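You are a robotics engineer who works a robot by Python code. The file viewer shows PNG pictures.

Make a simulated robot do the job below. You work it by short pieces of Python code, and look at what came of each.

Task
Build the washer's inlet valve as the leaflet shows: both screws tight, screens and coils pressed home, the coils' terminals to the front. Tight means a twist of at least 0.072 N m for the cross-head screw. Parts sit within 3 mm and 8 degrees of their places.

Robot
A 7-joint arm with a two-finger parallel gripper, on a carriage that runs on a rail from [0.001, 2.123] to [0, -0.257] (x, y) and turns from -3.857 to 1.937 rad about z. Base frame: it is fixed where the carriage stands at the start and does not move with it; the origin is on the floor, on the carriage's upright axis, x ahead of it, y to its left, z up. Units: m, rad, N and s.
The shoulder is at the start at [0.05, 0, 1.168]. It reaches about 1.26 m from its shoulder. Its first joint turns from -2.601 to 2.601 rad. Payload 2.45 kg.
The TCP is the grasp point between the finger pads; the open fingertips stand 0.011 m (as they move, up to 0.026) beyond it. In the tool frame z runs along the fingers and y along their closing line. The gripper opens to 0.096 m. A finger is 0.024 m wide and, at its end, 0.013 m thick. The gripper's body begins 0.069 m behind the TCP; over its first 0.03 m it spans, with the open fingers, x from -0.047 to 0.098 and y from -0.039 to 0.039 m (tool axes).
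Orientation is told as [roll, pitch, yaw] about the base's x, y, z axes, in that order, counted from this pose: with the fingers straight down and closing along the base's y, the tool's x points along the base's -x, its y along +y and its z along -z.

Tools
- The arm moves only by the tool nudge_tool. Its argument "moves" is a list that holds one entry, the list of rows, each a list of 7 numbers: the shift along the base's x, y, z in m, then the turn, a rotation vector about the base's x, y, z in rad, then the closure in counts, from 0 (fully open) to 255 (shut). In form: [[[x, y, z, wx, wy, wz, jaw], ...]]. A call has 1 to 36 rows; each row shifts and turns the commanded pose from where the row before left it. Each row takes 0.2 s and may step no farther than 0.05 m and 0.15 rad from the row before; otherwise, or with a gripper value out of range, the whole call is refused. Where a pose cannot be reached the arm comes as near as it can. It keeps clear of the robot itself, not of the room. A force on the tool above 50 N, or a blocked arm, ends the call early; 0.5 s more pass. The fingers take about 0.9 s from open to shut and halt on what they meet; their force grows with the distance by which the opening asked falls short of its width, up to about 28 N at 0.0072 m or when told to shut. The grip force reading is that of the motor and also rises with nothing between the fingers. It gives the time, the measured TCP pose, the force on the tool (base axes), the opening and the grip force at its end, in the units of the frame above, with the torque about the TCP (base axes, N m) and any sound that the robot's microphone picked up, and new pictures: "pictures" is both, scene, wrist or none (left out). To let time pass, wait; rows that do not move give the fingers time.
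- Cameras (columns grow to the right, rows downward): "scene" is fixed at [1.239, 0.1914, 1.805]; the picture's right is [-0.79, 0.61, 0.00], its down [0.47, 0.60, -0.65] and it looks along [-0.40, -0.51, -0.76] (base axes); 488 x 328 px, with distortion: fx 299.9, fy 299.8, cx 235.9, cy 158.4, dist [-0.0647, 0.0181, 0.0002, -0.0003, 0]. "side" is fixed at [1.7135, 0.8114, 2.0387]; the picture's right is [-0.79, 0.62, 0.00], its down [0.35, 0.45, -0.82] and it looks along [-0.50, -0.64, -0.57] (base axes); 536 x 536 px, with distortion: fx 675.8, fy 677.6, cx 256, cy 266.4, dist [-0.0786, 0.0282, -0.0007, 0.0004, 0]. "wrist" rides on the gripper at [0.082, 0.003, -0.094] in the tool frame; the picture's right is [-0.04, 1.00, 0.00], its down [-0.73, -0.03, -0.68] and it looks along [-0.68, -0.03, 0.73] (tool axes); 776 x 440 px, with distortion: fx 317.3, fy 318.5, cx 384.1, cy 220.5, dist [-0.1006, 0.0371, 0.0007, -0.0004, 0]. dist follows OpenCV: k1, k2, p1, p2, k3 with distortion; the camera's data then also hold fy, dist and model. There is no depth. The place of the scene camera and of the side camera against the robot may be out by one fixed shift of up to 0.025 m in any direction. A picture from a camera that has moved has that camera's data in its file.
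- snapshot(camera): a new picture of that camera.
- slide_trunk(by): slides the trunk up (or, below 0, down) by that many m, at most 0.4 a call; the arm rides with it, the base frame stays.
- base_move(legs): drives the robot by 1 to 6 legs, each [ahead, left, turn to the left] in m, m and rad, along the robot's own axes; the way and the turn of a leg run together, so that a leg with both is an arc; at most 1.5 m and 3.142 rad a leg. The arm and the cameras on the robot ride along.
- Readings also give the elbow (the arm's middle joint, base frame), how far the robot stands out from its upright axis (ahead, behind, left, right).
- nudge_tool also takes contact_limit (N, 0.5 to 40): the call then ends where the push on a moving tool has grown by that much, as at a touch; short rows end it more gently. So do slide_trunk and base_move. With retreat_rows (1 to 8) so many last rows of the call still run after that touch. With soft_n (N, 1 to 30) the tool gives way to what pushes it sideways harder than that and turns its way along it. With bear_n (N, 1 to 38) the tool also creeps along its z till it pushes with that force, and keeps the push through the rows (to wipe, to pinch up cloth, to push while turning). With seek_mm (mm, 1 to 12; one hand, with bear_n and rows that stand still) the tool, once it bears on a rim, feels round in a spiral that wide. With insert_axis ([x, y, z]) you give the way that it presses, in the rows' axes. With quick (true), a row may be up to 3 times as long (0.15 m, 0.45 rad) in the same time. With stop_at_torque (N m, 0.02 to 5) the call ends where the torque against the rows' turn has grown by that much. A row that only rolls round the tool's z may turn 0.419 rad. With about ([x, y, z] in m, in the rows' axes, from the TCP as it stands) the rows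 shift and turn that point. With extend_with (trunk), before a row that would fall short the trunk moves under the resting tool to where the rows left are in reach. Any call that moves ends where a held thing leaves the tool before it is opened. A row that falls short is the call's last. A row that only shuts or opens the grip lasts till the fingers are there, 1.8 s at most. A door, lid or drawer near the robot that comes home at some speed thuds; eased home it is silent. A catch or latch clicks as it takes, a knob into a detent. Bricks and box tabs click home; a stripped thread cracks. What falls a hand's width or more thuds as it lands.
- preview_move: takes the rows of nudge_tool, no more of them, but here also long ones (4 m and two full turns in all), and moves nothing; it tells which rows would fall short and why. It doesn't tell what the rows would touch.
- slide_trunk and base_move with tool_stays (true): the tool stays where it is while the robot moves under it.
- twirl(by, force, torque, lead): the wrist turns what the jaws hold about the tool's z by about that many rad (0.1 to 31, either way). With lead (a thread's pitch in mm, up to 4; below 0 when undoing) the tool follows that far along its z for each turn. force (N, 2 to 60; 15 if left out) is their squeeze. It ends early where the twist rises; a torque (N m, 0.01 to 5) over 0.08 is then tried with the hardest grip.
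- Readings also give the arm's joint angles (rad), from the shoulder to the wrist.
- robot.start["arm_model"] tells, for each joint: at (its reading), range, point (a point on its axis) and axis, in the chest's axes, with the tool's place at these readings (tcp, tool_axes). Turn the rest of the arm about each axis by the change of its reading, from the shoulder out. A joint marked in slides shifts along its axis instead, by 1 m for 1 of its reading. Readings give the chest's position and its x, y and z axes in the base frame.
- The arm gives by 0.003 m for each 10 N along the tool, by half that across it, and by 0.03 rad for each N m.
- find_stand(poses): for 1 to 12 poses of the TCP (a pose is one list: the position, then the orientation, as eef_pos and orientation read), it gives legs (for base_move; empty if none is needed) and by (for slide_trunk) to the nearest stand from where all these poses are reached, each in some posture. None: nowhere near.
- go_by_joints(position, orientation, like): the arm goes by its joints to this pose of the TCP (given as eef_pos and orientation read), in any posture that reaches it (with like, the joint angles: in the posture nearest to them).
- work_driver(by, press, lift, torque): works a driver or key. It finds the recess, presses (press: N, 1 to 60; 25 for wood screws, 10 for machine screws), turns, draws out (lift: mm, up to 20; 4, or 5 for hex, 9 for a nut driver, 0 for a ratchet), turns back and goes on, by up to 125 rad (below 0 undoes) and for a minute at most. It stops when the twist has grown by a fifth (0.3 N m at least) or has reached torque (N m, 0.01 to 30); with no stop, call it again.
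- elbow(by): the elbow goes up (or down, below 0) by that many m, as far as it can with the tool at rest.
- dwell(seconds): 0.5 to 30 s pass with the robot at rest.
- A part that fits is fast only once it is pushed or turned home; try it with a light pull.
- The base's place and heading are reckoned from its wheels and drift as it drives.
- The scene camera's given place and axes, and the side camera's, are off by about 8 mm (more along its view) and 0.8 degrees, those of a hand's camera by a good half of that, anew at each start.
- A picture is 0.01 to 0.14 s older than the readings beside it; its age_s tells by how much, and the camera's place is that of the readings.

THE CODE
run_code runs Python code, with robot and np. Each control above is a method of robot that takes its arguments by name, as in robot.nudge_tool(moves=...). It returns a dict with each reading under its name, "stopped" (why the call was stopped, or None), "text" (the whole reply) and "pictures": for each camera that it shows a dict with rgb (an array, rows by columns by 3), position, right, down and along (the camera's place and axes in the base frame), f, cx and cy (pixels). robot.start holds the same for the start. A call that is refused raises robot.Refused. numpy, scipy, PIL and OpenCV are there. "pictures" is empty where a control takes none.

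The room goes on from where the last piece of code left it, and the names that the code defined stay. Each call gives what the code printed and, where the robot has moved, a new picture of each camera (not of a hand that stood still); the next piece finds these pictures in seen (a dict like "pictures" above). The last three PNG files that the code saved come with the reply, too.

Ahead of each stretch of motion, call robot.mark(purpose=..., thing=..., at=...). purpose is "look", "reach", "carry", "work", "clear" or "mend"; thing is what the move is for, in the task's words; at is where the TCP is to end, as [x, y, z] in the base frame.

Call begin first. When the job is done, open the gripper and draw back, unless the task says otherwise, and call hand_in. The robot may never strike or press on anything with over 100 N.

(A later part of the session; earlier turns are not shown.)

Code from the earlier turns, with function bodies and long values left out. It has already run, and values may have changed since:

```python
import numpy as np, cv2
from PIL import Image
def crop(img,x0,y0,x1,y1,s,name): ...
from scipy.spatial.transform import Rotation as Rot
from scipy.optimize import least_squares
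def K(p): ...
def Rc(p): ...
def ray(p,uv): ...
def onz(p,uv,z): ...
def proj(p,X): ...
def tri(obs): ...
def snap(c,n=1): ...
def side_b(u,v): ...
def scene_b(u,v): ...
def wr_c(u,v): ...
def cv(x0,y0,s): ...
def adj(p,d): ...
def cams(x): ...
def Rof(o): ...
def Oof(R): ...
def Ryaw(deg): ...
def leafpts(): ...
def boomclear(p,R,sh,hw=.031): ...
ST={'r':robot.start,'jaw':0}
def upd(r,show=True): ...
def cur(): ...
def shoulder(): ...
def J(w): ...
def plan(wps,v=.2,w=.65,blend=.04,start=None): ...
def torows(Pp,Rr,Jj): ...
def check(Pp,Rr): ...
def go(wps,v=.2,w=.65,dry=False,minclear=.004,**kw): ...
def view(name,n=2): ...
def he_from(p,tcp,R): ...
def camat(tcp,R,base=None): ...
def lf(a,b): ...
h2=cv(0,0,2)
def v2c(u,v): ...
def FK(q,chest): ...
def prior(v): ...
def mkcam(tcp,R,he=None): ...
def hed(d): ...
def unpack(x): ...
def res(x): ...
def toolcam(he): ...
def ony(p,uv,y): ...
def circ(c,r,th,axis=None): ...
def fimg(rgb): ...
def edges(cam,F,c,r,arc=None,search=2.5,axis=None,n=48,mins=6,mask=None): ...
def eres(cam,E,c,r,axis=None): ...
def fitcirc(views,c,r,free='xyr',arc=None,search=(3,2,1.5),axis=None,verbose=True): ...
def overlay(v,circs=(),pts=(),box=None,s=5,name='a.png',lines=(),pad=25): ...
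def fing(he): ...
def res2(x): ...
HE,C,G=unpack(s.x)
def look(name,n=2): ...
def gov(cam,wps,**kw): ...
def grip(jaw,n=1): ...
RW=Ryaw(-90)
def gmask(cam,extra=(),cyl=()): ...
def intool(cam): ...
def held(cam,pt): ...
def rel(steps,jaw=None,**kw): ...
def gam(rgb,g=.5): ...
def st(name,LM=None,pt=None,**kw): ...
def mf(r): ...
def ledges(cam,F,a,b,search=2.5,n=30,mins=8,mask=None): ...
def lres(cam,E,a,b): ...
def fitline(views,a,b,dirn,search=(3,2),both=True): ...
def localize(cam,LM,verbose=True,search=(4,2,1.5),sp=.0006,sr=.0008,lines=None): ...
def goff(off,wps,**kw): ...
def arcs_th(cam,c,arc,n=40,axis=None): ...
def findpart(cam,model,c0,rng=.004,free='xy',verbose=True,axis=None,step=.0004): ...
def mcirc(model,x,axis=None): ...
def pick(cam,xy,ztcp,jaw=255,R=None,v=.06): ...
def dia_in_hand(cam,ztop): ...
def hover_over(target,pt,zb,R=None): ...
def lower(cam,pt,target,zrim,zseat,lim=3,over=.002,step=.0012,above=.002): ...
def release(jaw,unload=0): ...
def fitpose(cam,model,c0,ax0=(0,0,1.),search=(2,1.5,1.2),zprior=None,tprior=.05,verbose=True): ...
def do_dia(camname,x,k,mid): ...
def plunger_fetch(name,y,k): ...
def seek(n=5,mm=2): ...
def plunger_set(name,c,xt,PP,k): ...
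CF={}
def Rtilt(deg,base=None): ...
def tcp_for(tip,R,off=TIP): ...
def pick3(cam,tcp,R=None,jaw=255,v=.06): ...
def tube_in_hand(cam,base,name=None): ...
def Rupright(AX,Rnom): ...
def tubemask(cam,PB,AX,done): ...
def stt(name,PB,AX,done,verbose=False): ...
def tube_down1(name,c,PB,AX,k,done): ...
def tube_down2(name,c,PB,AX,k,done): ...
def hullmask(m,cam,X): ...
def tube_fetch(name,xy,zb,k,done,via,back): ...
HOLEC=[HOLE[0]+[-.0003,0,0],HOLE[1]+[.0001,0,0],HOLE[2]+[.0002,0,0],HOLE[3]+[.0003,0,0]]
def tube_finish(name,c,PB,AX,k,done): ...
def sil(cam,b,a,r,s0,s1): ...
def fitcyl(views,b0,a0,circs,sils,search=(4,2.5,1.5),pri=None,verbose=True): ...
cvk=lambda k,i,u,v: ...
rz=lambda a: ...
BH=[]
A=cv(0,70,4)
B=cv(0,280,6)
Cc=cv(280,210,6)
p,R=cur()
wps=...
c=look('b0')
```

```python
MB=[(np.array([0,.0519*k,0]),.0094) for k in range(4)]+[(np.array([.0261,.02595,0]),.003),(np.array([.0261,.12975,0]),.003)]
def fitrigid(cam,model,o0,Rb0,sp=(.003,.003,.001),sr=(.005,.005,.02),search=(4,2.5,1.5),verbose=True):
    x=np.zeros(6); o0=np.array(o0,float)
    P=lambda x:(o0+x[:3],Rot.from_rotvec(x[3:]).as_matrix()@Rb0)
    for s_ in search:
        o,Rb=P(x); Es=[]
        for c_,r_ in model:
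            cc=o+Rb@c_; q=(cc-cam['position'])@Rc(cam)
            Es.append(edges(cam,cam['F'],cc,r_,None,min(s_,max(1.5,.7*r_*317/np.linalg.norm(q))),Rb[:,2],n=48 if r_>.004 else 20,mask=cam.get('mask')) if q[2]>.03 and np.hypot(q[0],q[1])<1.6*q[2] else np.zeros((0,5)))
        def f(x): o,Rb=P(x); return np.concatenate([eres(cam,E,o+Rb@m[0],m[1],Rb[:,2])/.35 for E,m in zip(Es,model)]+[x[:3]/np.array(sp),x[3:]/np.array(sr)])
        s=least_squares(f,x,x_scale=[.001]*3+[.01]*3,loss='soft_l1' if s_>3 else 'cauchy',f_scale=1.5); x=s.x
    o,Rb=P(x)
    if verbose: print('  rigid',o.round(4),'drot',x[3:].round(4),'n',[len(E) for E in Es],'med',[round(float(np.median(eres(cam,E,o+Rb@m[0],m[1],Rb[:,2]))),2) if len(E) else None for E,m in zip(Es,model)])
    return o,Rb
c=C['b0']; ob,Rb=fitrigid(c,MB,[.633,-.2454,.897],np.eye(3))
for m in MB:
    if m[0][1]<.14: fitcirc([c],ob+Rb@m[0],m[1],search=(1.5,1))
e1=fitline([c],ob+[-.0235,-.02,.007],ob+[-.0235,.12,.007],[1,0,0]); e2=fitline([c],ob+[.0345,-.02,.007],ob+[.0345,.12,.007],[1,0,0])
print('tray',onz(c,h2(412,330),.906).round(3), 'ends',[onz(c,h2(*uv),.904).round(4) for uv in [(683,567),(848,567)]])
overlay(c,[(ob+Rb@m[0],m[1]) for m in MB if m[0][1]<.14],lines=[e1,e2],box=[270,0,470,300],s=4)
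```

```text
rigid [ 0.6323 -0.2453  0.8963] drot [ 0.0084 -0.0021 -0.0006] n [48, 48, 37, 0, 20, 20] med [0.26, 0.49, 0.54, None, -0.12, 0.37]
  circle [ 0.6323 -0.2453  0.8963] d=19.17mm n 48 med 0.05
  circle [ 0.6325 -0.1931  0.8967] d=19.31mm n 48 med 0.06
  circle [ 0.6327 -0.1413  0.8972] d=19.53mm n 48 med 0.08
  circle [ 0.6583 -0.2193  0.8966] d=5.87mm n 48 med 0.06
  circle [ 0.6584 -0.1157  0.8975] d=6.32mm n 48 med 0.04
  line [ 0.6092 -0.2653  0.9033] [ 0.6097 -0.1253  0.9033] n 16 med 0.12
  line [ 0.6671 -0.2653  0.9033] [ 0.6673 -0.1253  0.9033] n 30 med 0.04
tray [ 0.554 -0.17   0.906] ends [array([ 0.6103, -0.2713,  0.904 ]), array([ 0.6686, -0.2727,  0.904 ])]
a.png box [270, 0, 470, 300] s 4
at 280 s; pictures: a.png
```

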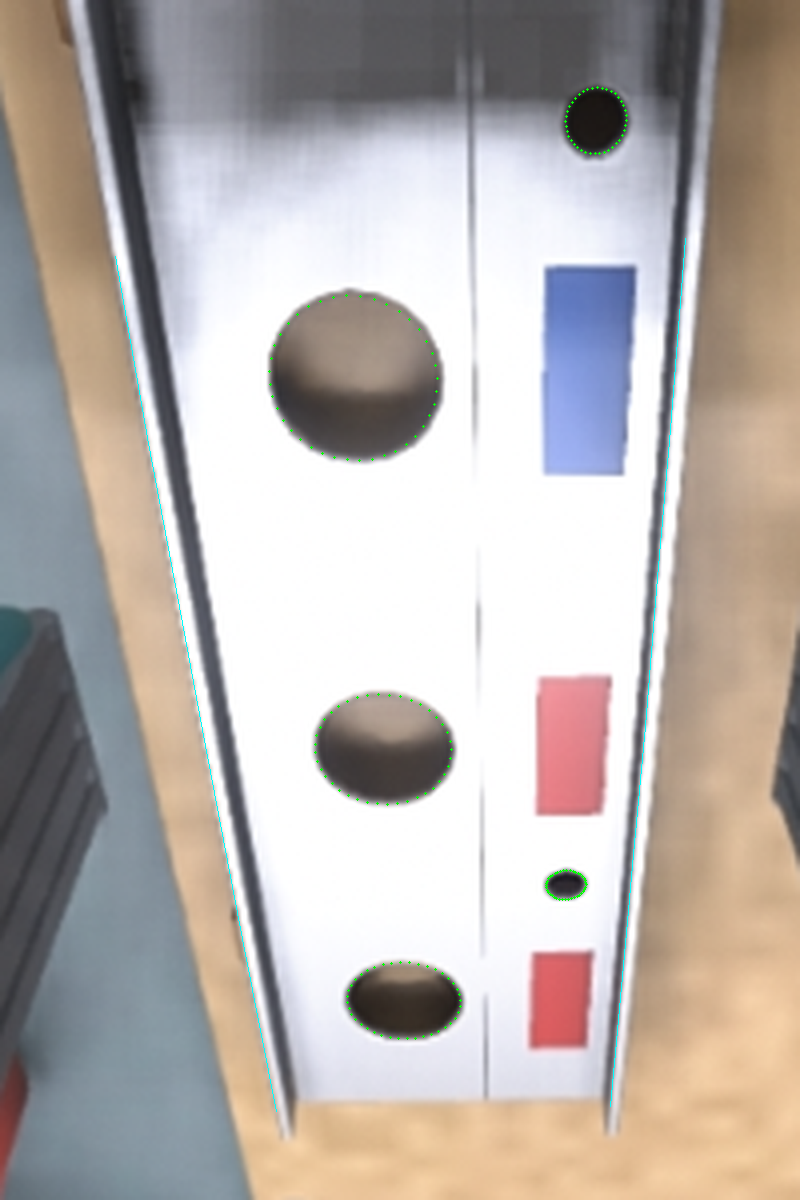

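```python
MB=[(np.array([0,.0519*k,0]),.00965) for k in range(4)]+[(np.array([.026,.02595,0]),.0031),(np.array([.026,.12975,0]),.0031)]
pick3(C['b0'],[.6383,-.161,.9193],RW,v=.05)
c=look('b1'); gmask(c); ob,Rb=fitrigid(c,MB,[.6324,-.2452,.897],np.eye(3),sp=(.003,.003,.002))
OBT=c['R'].T@(ob-c['tcp']); RBT=c['R'].T@Rb; print(OBT.round(4),RBT.round(4))
overlay(c,[(ob+Rb@m[0],m[1]) for m in MB if m[0][1]<.14],box=[240,0,520,330],s=3)
```

```text
t 282.8 p [0.6355, -0.1619, 0.9197] o [-0.001, 0.005, -1.569] F [0.2, -0.1, 0.2] T [-0.02, 0.11, -0.01] open 0.0594 28.3 stop None chest [-0.0, 0.0685, 1.2042]
  >> ['mean force: [0.38, 0.06, 0.25]', "joints allow a turn about the tool's z of: [1.745, -4.189]"]
  rigid [ 0.6297 -0.2444  0.8984] drot [ 0.0096  0.0277 -0.0267] n [48, 18, 14, 0, 13, 7] med [-0.29, 0.21, 0.21, None, -0.04, -0.21]
[-0.0831 -0.0065  0.0212] [[-0.0289  0.9996 -0.0046]
 [ 0.9992  0.029   0.0267]
 [ 0.0269 -0.0038 -0.9996]]
a.png box [240, 0, 520, 330] s 3
at 283 s; pictures: scene, wrist, side, a.png
```

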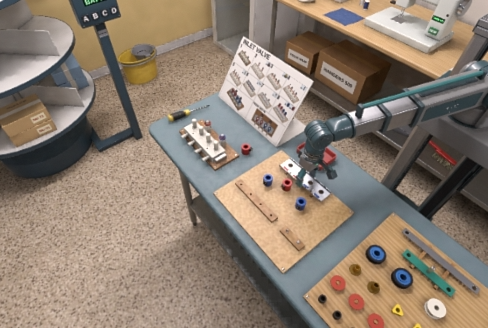

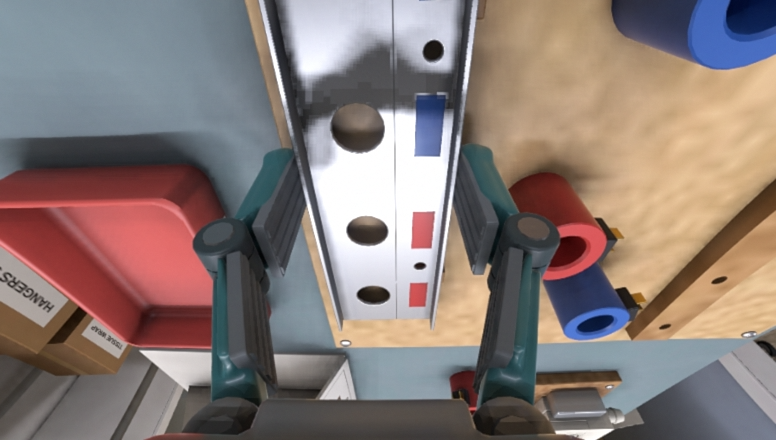

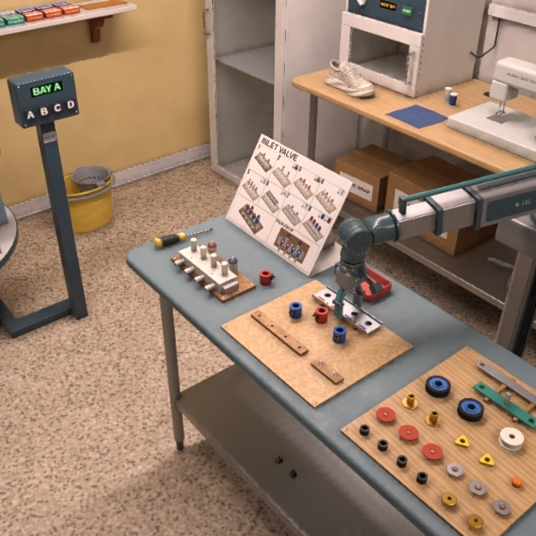

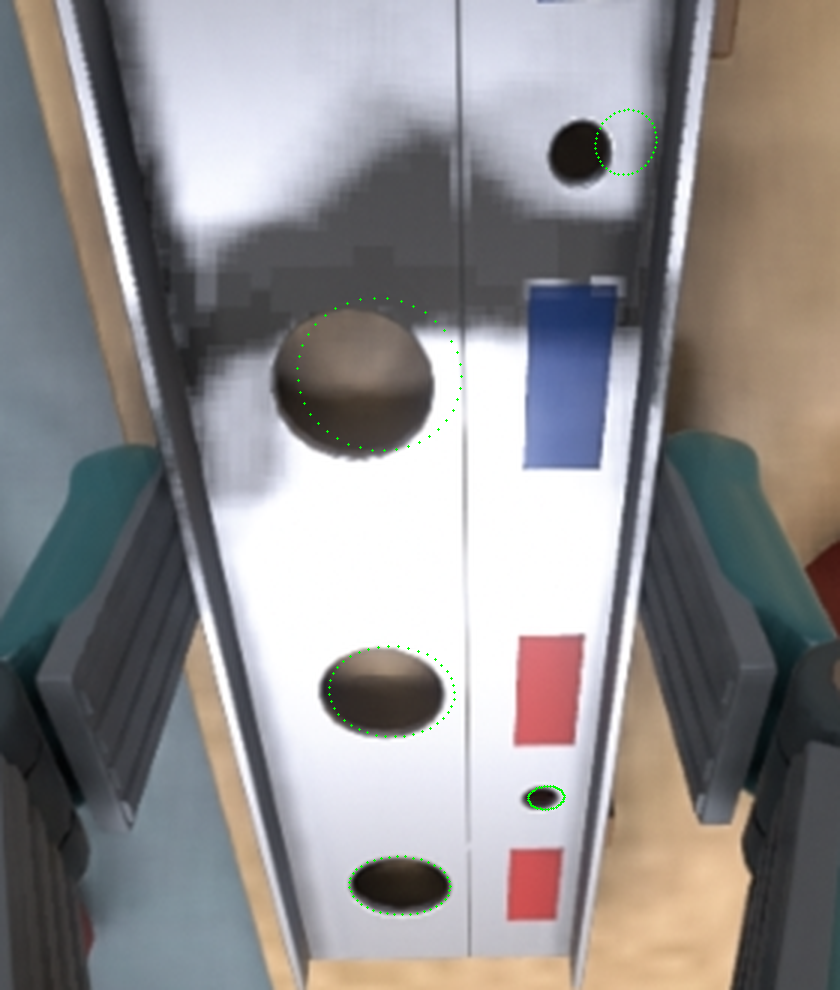

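```python
c=C['b1']; ob,Rb=fitrigid(c,MB,[.6297,-.2452,.897],np.eye(3),sp=(.003,.003,.002))
OBT=c['R'].T@(ob-c['tcp']); RBT=c['R'].T@Rb; print(OBT.round(4),RBT.round(4))
robot.mark(purpose='carry',thing='bracket',at=[.825,-.542,.948])
p=cur()[0]; Rt=RBT.T   # tool pose that lays the bracket along the base axes
print(Rot.from_matrix(Rt@RW.T).as_rotvec())
TB=np.array([.8191,-.626,0])
def btcp(z,Rt,dy=0,dx=0): return TB+[dx,dy,z]-Rt@OBT
go([(p+[0,0,.015],None,None,.05),(p+[0,0,.08],Rt,None,.15),(btcp(.995,Rt,.10,-.04),Rt,None,.17),(btcp(.99,Rt),Rt,None,.15),(btcp(.974,Rt),Rt,None,.06)])
c=look('b2'); gmask(c); t=intool(c); t['mask']=c['mask']
o2,R2=fitrigid(t,MB,OBT,RBT,sp=(.001,.001,.001),sr=(.01,.01,.01))
Image.fromarray(c['rgb']).resize((1552,880),Image.LANCZOS).save('a.png')
```

```text
rigid [ 0.6297 -0.2466  0.8968] drot [0.0047 0.0009 0.0061] n [48, 48, 48, 0, 20, 20] med [-0.15, 0.18, 0.43, None, -0.2, 0.48]
[-0.0853 -0.0066  0.0228] [[ 3.9e-03  1.0e+00  8.0e-04]
 [ 1.0e+00 -3.9e-03  1.0e-04]
 [ 1.0e-04  8.0e-04 -1.0e+00]]
[ 0.00075058 -0.00014601 -0.00390429]
t 287.2 p [0.825, -0.541, 0.9973] o [0.0, -0.003, -1.576] F [-0.4, -0.5, -2.0] T [0.03, 0.01, -0.01] open 0.0594 27.8 stop None chest [0.0002, 0.0684, 1.2042]
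  >> ["joints allow a turn about the tool's z of: [2.094, -3.84]"]
  rigid [-0.086  -0.0067  0.0233] drot [-0.0052 -0.0124 -0.0005] n [42, 48, 45, 0, 20, 12] med [-0.21, 0.51, -0.04, None, 0.04, 0.53]
at 287 s; pictures: scene, wrist, side, a.png
```

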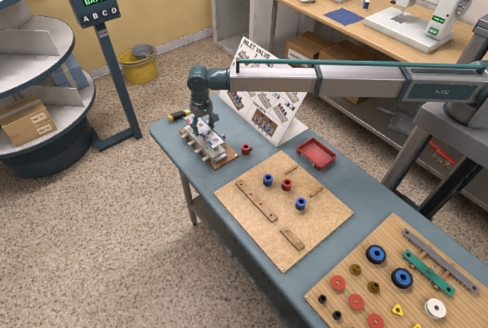

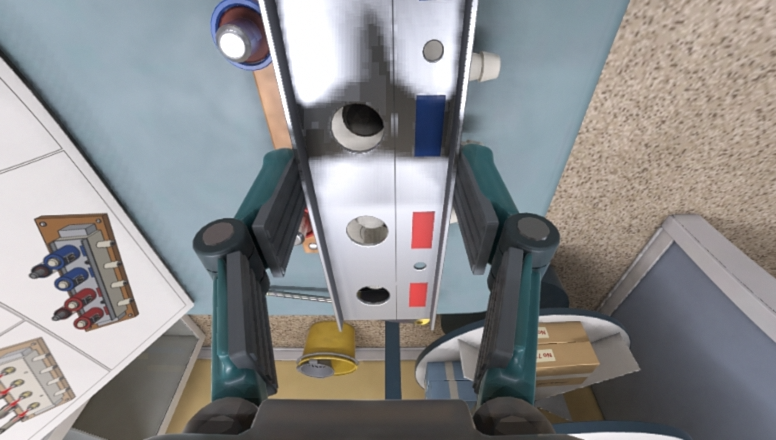

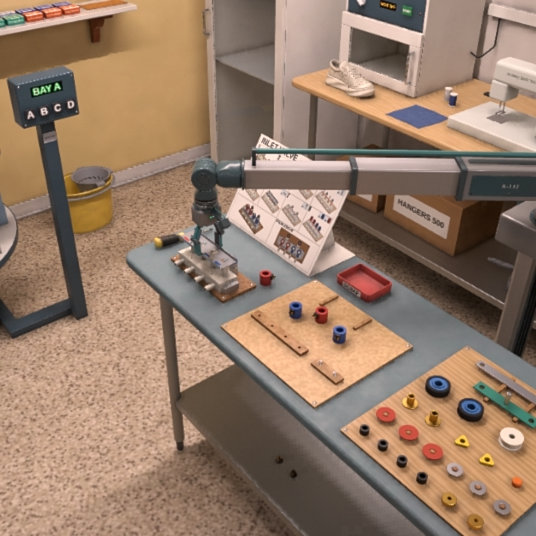

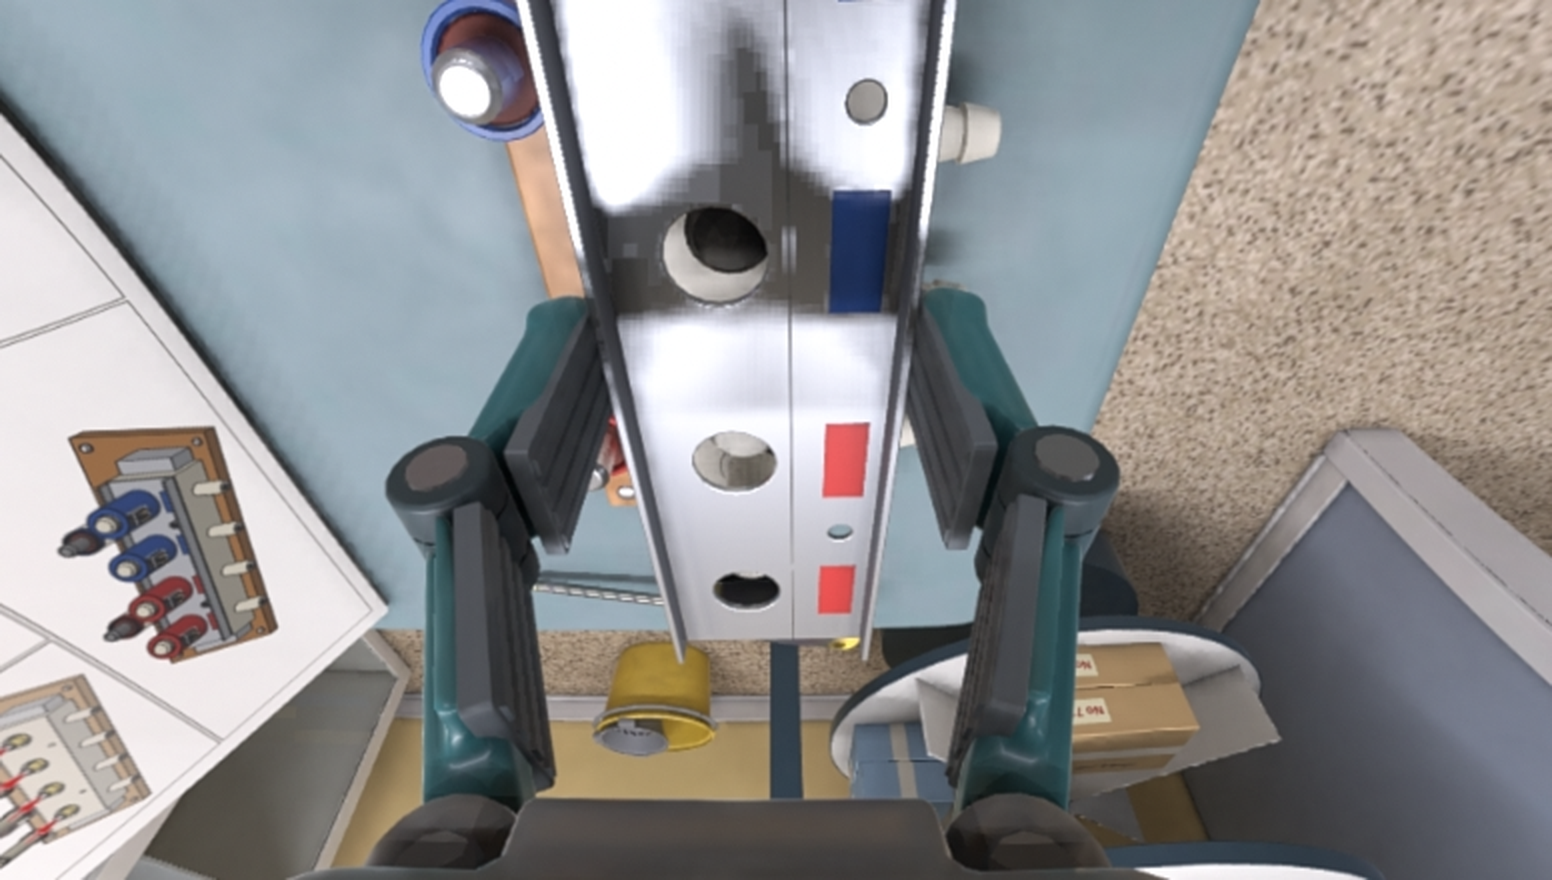

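```python
c=C['b2']; c['mask']=None
for k in ['d3c','p3b','tCb']:
    v=C[k]; m=v.get('mask'); v['mask']=None; fitcirc([v],[.7713,-.4968,.953],.0046,free='xyr',search=(3,2,1.5)); v['mask']=m
SCT,rsc=fitcirc([C[k] for k in ['d3c','p3b','tCb','p4b']],[.7713,-.4968,.953],.0046,free='xyzr',search=(2,1.5))
s1,_=fitcirc([c],SCT,rsc,free='xy',search=(3,2,1.5))
TT=[np.array([*HOLEC[k][:2],.9648]) for k in range(4)]
t3,_=fitcirc([c],TT[2],.00703,free='xy',arc=[(180,70)],search=(3,2,1.5))
print('screen off',(s1-SCT).round(4),'tube off',(t3-TT[2]).round(4))
for k in range(4): print(k,(held(c,OBT+RBT@MB[k][0])-TT[k]).round(4))
overlay(c,[(TT[2],.00703),(TT[2]-[0,0,.0018],.0088),(SCT,rsc),(held(c,OBT+RBT@MB[2][0]),.00965)],s=7,pad=15)
```

```text
circle [ 0.771  -0.4968  0.953 ] d=9.28mm n 46 med 0.26
  circle [ 0.771  -0.4965  0.953 ] d=9.25mm n 48 med 0.30
  circle [ 0.771  -0.4965  0.953 ] d=9.29mm n 48 med 0.27
  circle [ 0.7711 -0.4965  0.9531] d=9.28mm n 188 med 0.27
  circle [ 0.772  -0.4967  0.9531] d=9.28mm n 48 med 0.19
  circle [ 0.8196 -0.5234  0.9648] d=14.06mm n 14 med 0.20
screen off [ 0.0009 -0.0002  0.    ] tube off [ 0.0003 -0.0012  0.    ]
0 [-0.0007 -0.0003  0.0099]
1 [-0.001  -0.0003  0.0097]
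2 [-0.001  -0.0003  0.0095]
3 [-0.001  -0.0003  0.0093]
a.png box [202, 16, 399, 167] s 7
at 287 s; pictures: a.png
```

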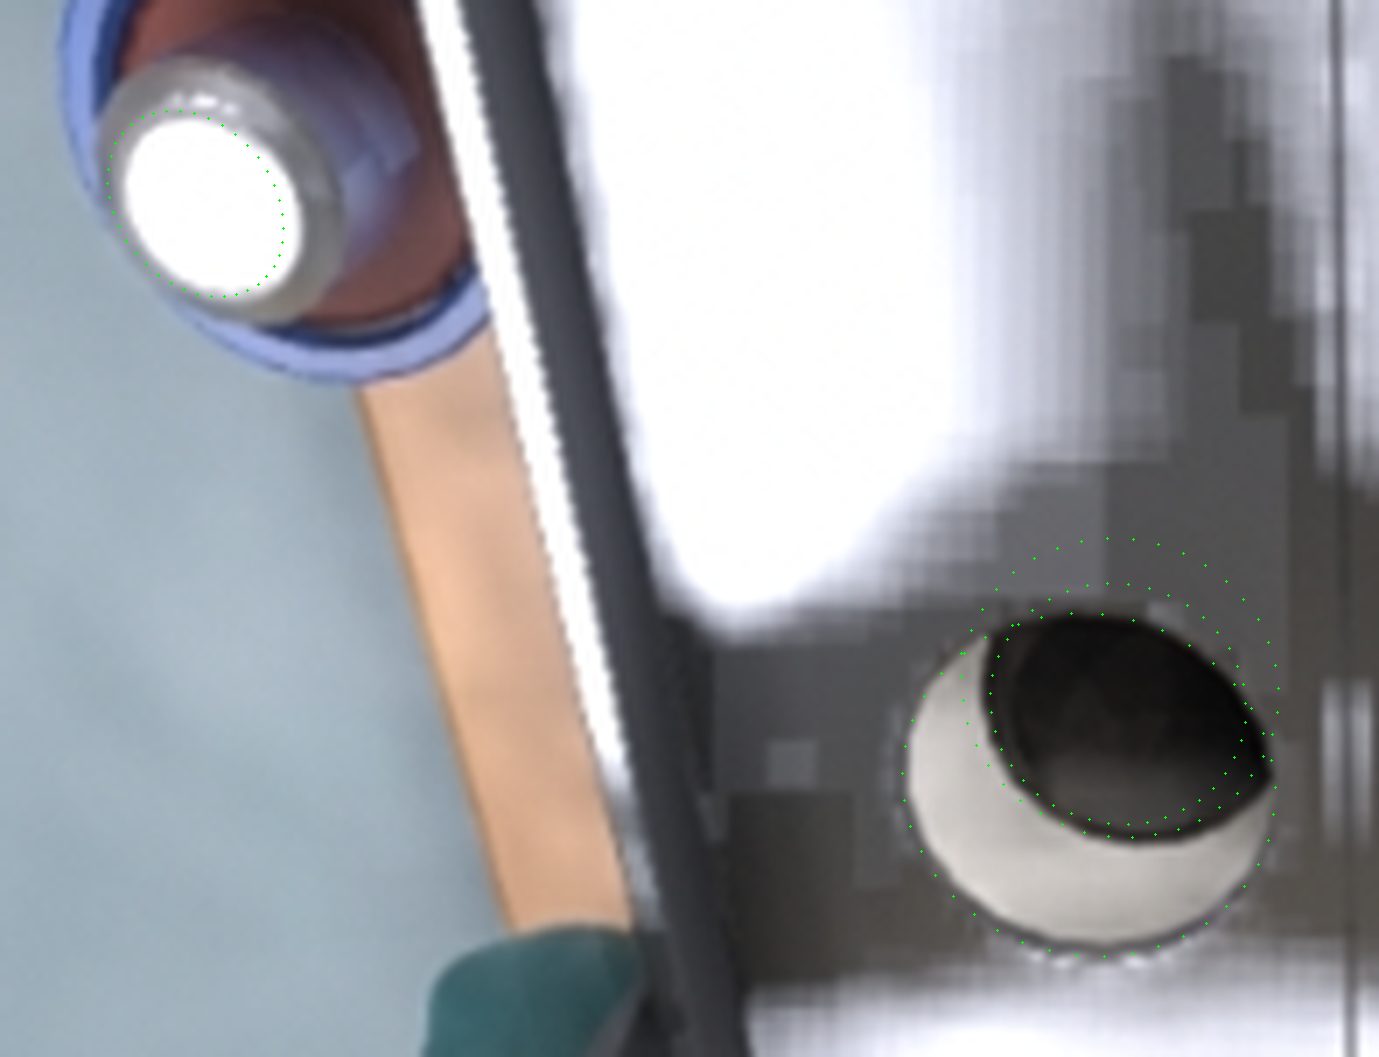

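```python
r=rel([((.0019,0,-.004),2),((0,0,-.012),8)],contact_limit=3)
c=look('b3'); c['mask']=None
s1,_=fitcirc([c],SCT,rsc,free='xy',search=(4,2,1.5)); off=s1-SCT; print('screen off',off.round(4))
for k in range(4): print(k,(held(c,OBT+RBT@MB[k][0])-TT[k]-off).round(4))
overlay(c,[(TT[k]+off,.00703) for k in range(3)],box=[290,20,480,330],s=4)
```

```text
t 289.6 p [0.8271, -0.5406, 0.9858] o [-0.002, 0.001, -1.575] F [-0.6, -0.7, -2.1] T [0.06, 0.03, -0.01] open 0.0594 27.8 stop stopped in row 9: the force on the tool changed by as much as was asked; the commanded pose now lies on the row's line, as far along as the tool got chest [0.0001, 0.0685, 1.2041]
  >> ["joints allow a turn about the tool's z of: [2.094, -3.84]", "stopped in row 9: the force on the tool changed by as much as was asked; the commanded pose now lies on the row's line, as far along as the tool got"]
  circle [ 0.7718 -0.4967  0.9531] d=9.28mm n 48 med 0.16
screen off [ 0.0007 -0.0002  0.    ]
0 [ 0.0005 -0.0001 -0.0019]
1 [ 0.0002 -0.0001 -0.0019]
2 [ 0.0002 -0.0001 -0.0018]
3 [ 0.0002 -0.0001 -0.0017]
a.png box [290, 20, 480, 330] s 4
at 290 s; pictures: scene, wrist, side, a.png
```

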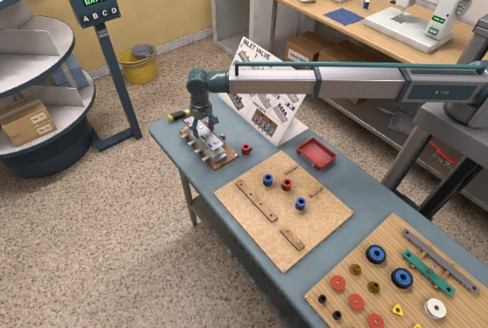

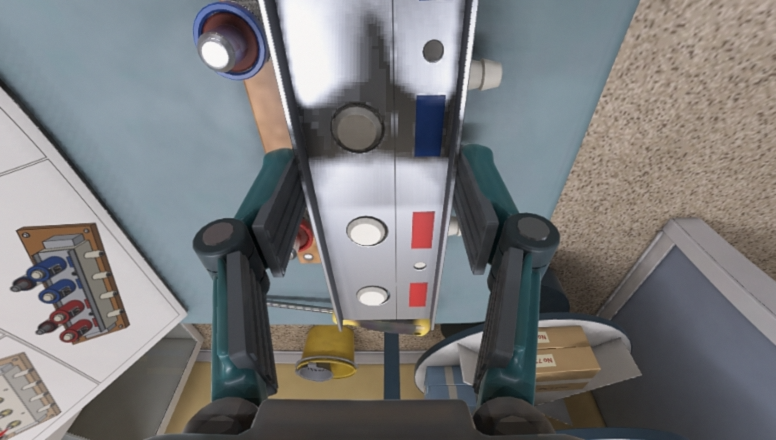

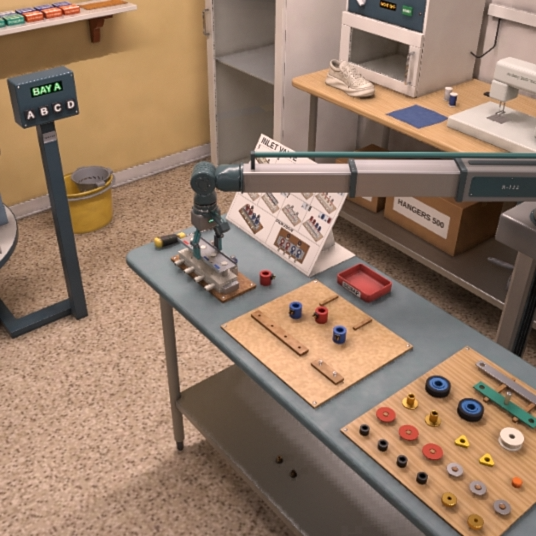

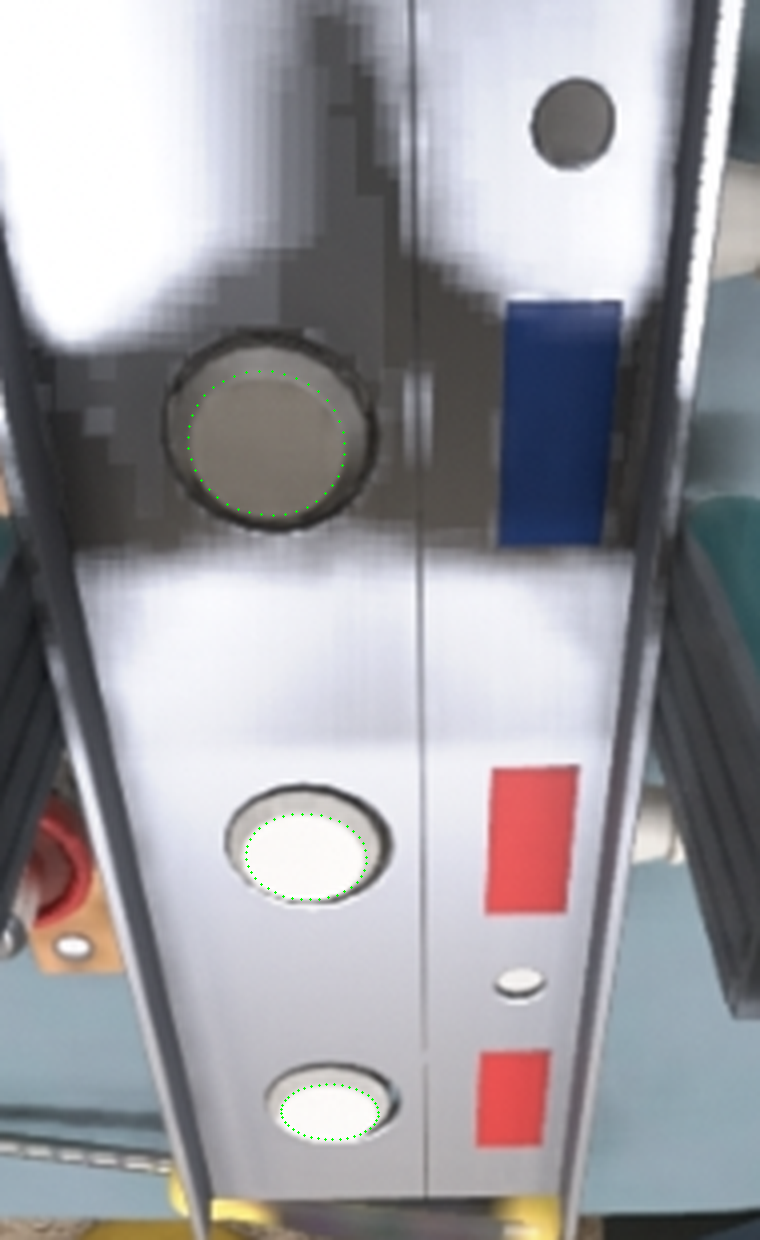

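```python
print(cur())
```

```text
(array([ 0.8271, -0.5406,  0.9858]), array([[ 0.00420366,  0.99998917, -0.00199578],
       [ 0.99999066, -0.00420165,  0.0010084 ],
       [ 0.001     , -0.002     , -0.9999975 ]]))
at 290 s; pictures: none, as the robot has not moved
```

```python
c=look('bk5')
Image.fromarray(c['rgb']).resize((1552,880),Image.LANCZOS).save('a.png')
s_=robot.snapshot(camera='side'); Image.fromarray(s_['pictures']['side']['rgb']).resize((1072,1072),Image.LANCZOS).save('b.png')
print(ST['r']['text'])
print(list(C.keys()))
```

```text
time_s: 289.6
eef_pos: [0.8271, -0.5406, 0.9858]
orientation: [-0.002, 0.001, -1.575]
force: [-0.6, -0.7, -2.1]
wrist_torque: [0.06, 0.03, -0.01]
opening: 0.0594
finger_force: 27.8
joint angles: [0.667, 1.569, 0.264, 0.265, 0.002, -1.571, 0.911]
elbow: [0.7473, -0.478, 1.2043]
joints allow a turn about the tool's z of: [2.094, -3.84]
trunk travel left (down, up): [-0.71, 0.0]
robot x, y, heading: [0.002, 0.0664, -0.0]
stands out: [0.879, 0.219, 2.264, 0.663]
chest position: [0.0001, 0.0685, 1.2041]
chest axes: [[1.0, 0.0001, -0.0001], [-0.0001, 1.0, 0.0001], [0.0001, -0.0001, 1.0]]
stopped in row 9: the force on the tool changed by as much as was asked; the commanded pose now lies on the row's line, as far along as the tool got
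['v0', 'v1', 'v2', 'v3', 'v4', 'v5', 'g1a', 'g1b', 'h1', 'h1b', 'h1c', 'h1d', 'h1e', 'h1f', 'h1g', 'h1h', 'h1i', 'h1j', 'h1k', 'h1l', 'h1m', 'h1n', 'h1o', 'h1p', 'h1q', 'o1', 'g2', 'g2a', 'g2b', 'h2', 'h2a', 'h2b', 'h2c', 'h2d', 'h2e', 'h2f', 'h2g', 'h2h', 'h2i', 'h2j', 'h2k', 'h2l', 'h1r', 'h1s', 'd1', 'd1a', 'd1b', 'd1c', 'd1d', 'd2', 'd2a', 'd2b', 'd2c', 'd3', 'd3a', 'd3b', 'd3c', 'd4', 'd4a', 'd4b', 'd4c', 'd4d', 'd4e', 'd4f', 'p1', 'p1a', 'p1b', 'p1c', 'p1d', 'p2', 'p2a', 'p2b', 'p2c', 'p3', 'p3a', 'p3b', 'p3c', 'p3d', 'p4', 'p4a', 'p4b', 'p4c', 'tA', 'tAa', 'tAb', 'tAc', 'tAd', 'tB', 'tBa', 'tBb', 'tBc', 'tBd', 'tBe', 'tBf', 'tC', 'tCa', 'tCb', 'tCc', 'tCd', 'tCe0', 'tL', 'tL1', 'tL2', 'tLb', 'tLc', 'tLd', 'tLe0', 'tLe1', 'tLf', 'tLg', 'b0', 'b1', 'b2', 'b3', 'bk5']
at 290 s; pictures: a.png, b.png
```

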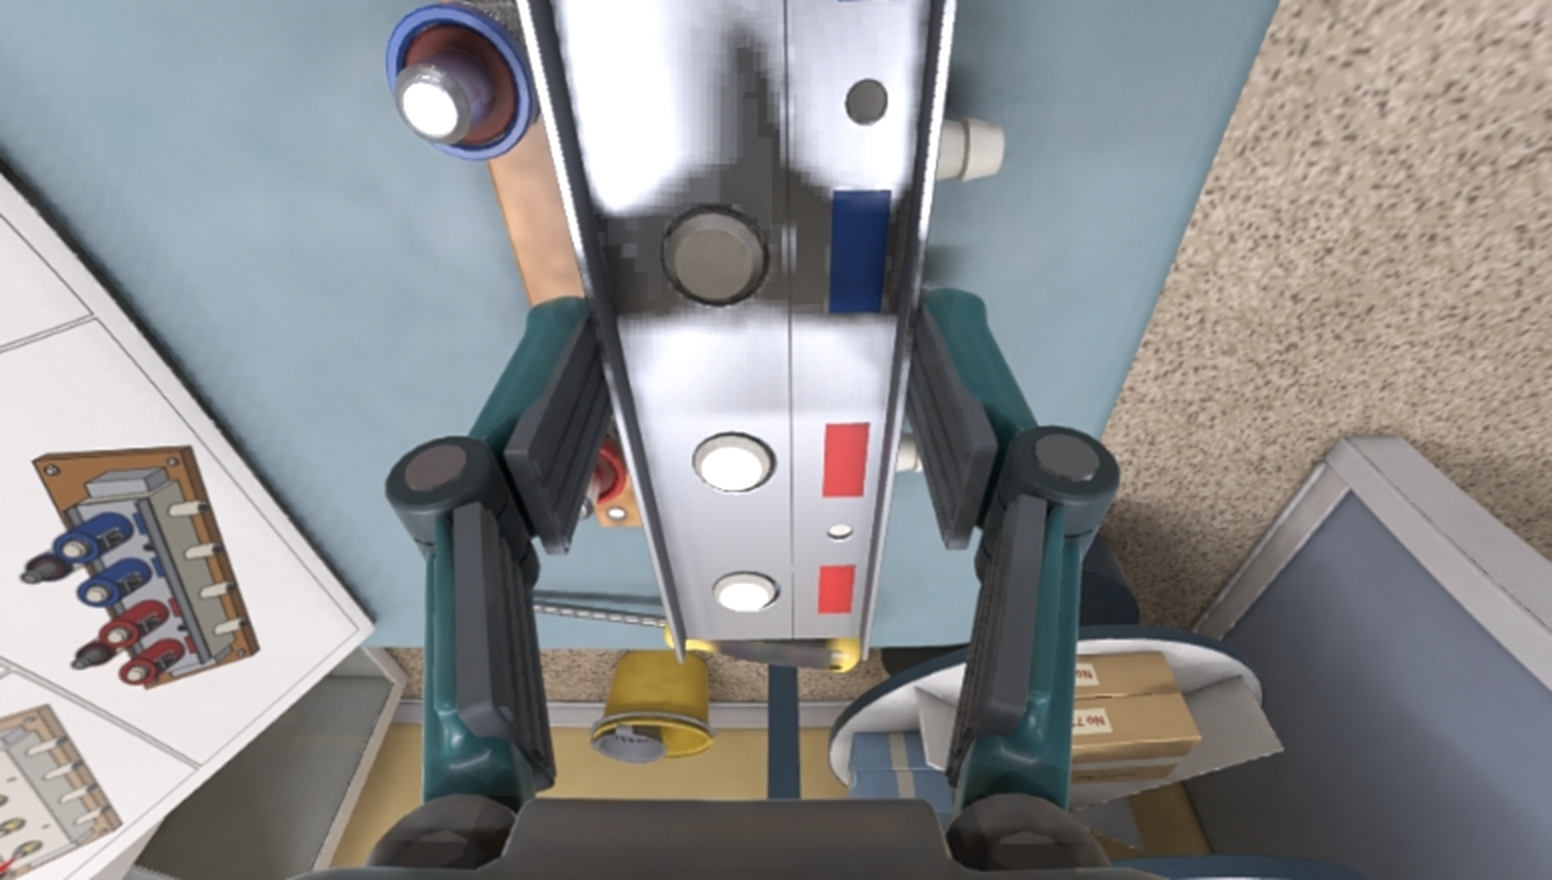

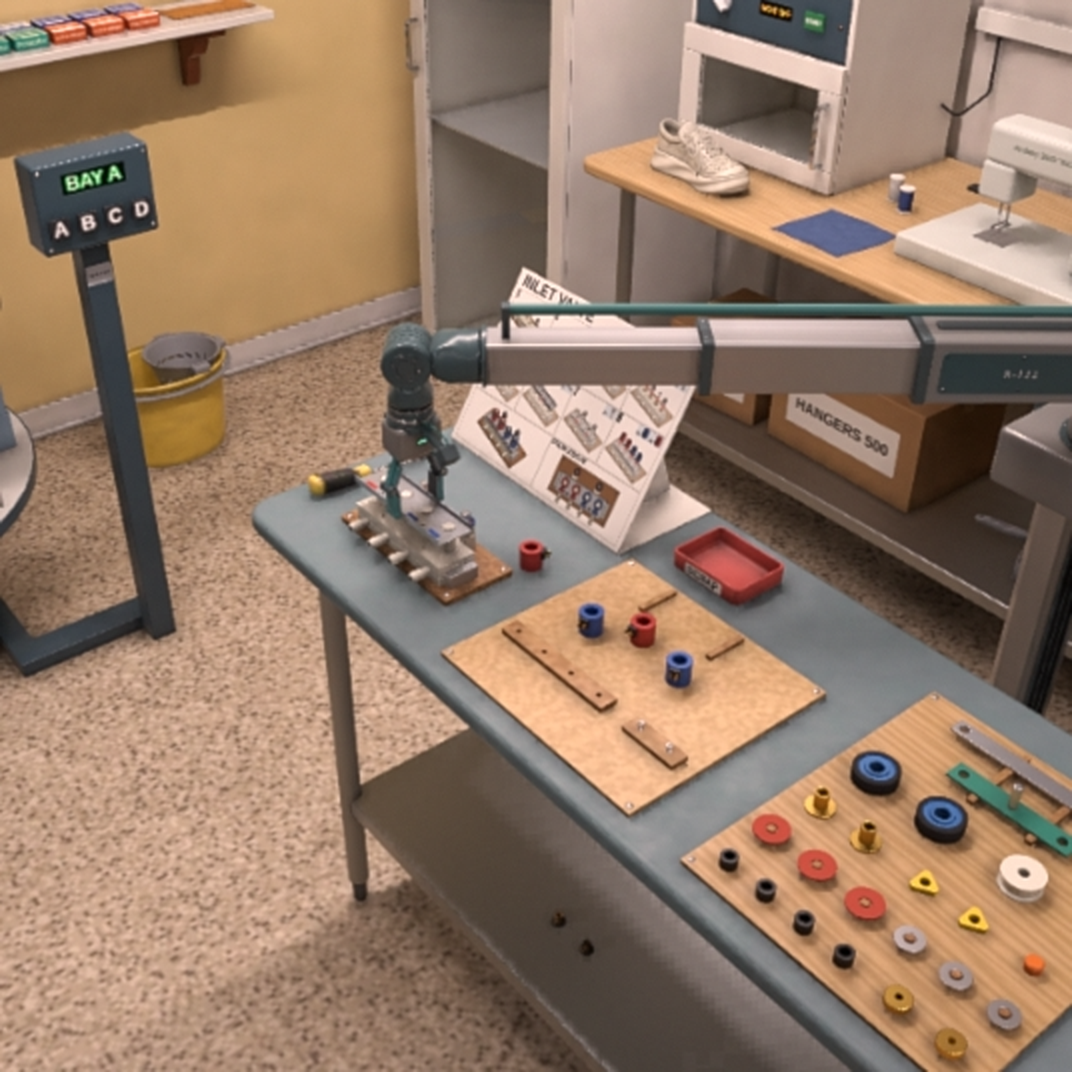

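```python
robot.mark(purpose='carry',thing='bracket',at=[0.827,-0.5406,0.9488])
r=rel([((0,0,-0.005),4),((0,0,-0.028),8),((0,0,-0.006),5)],contact_limit=6)
print(r['text'])
c=look('bk6')
Image.fromarray(c['rgb']).resize((1552,880),Image.LANCZOS).save('a.png')
```

```text
t 292.0 p [0.8284, -0.5414, 0.9717] o [-0.002, 0.004, -1.577] F [-0.2, -0.1, -2.7] T [0.02, 0.0, 0.03] open 0.0594 27.4 stop stopped in row 9: the force on the tool changed by as much as was asked; the commanded pose now lies on the row's line, as far along as the tool got chest [0.0004, 0.0684, 1.2041]
  >> ["joints allow a turn about the tool's z of: [2.094, -3.84]", "stopped in row 9: the force on the tool changed by as much as was asked; the commanded pose now lies on the row's line, as far along as the tool got"]
time_s: 292.0
eef_pos: [0.8284, -0.5414, 0.9717]
orientation: [-0.002, 0.004, -1.577]
force: [-0.2, -0.1, -2.7]
wrist_torque: [0.02, 0.0, 0.03]
opening: 0.0594
finger_force: 27.4
joint angles: [0.667, 1.555, 0.265, 0.265, 0.003, -1.559, 0.909]
elbow: [0.7497, -0.4807, 1.1916]
joints allow a turn about the tool's z of: [2.094, -3.84]
trunk travel left (down, up): [-0.71, 0.0]
robot x, y, heading: [0.002, 0.0664, -0.0]
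stands out: [0.881, 0.219, 2.264, 0.664]
chest position: [0.0004, 0.0684, 1.2041]
chest axes: [[1.0, 0.0002, -0.0004], [-0.0002, 1.0, 0.0001], [0.0004, -0.0001, 1.0]]
stopped in row 9: the force on the tool changed by as much as was asked; the commanded pose now lies on the row's line, as far along as the tool got
at 292 s; pictures: scene, wrist, side, a.png
```

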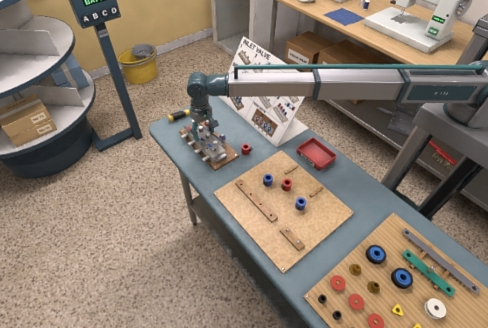

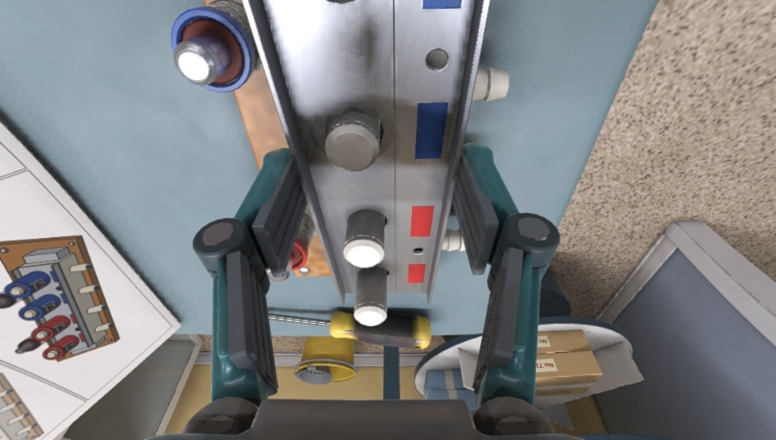

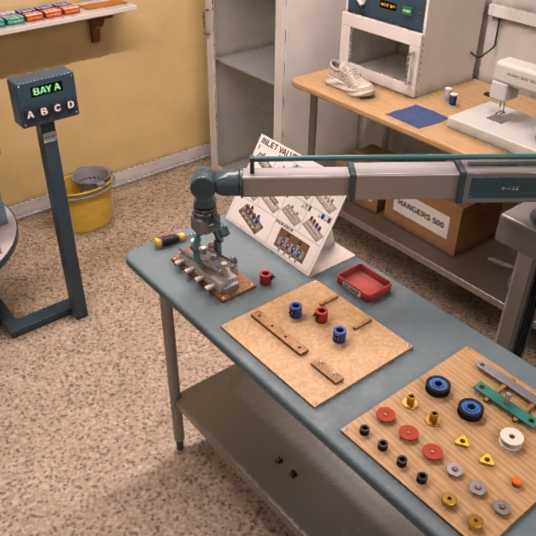

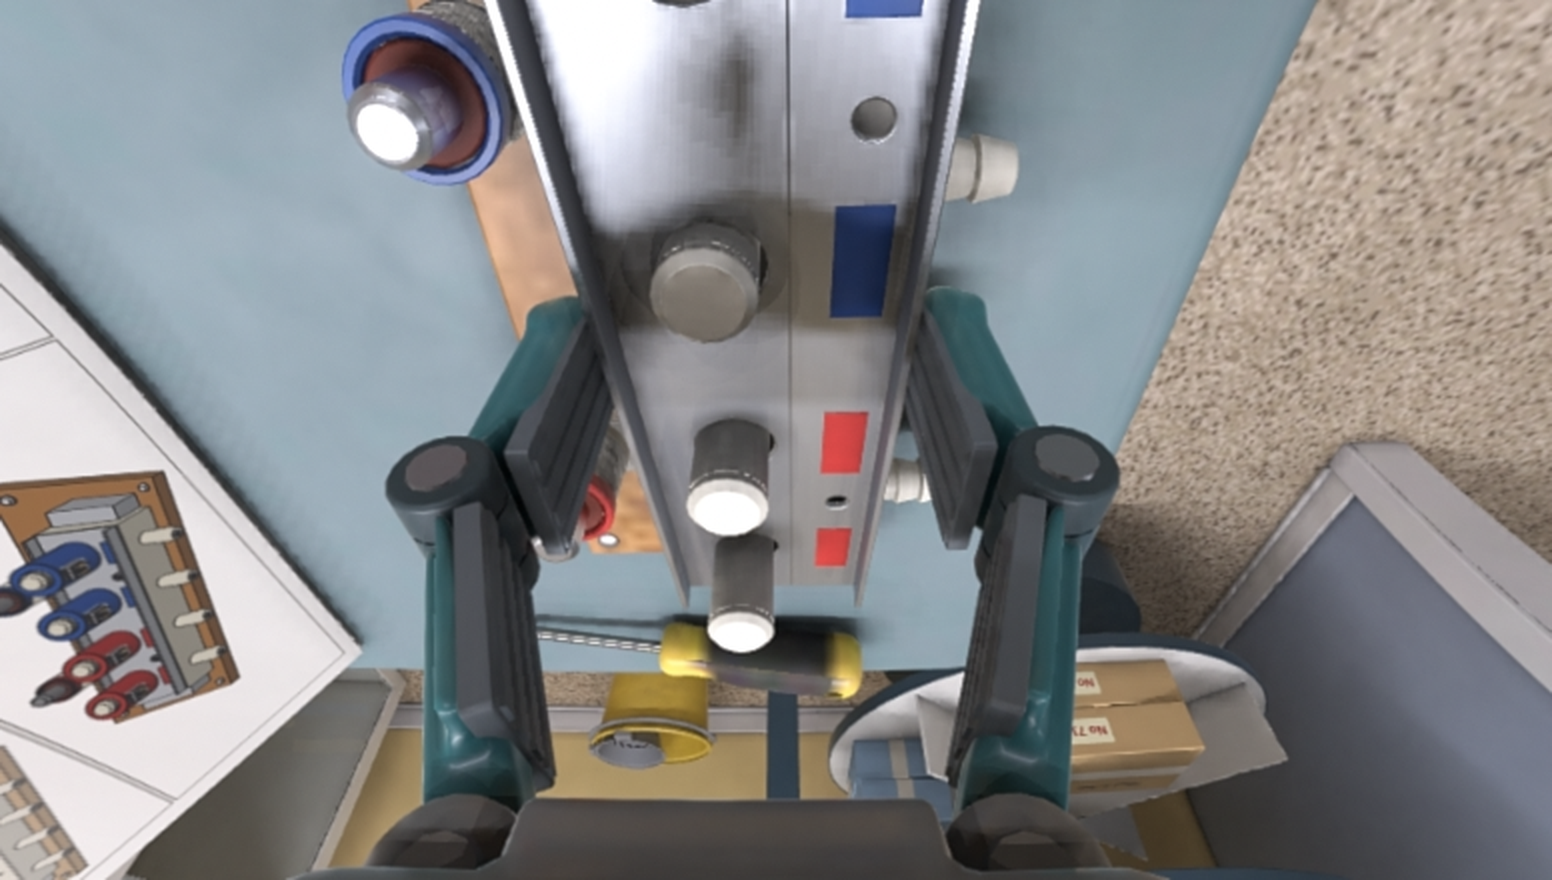

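```python
print(MB, OBT, RBT)
cs=CF['side']
ims=[robot.snapshot(camera='side')['pictures']['side']['rgb'].astype(float) for i in range(4)]
im=np.mean(ims,0).astype(np.uint8)
Image.fromarray(im[215:310,160:265]).resize((105*12,95*12),Image.BICUBIC).save('b.png')
ims=[robot.snapshot(camera='scene')['pictures']['scene']['rgb'].astype(float) for i in range(4)]
im=np.mean(ims,0).astype(np.uint8)
Image.fromarray(im[105:175,165:245]).resize((80*14,70*14),Image.BICUBIC).save('c.png')
```

```text
[(array([0., 0., 0.]), 0.00965), (array([0.    , 0.0519, 0.    ]), 0.00965), (array([0.    , 0.1038, 0.    ]), 0.00965), (array([0.    , 0.1557, 0.    ]), 0.00965), (array([0.026  , 0.02595, 0.     ]), 0.0031), (array([0.026  , 0.12975, 0.     ]), 0.0031)] [-0.08529504 -0.00658321  0.02279248] [[ 3.90422375e-03  9.99992097e-01  7.50858156e-04]
 [ 9.99992368e-01 -3.90433335e-03  1.44546037e-04]
 [ 1.47476495e-04  7.50288085e-04 -9.99999708e-01]]
at 292 s; pictures: b.png, c.png
```

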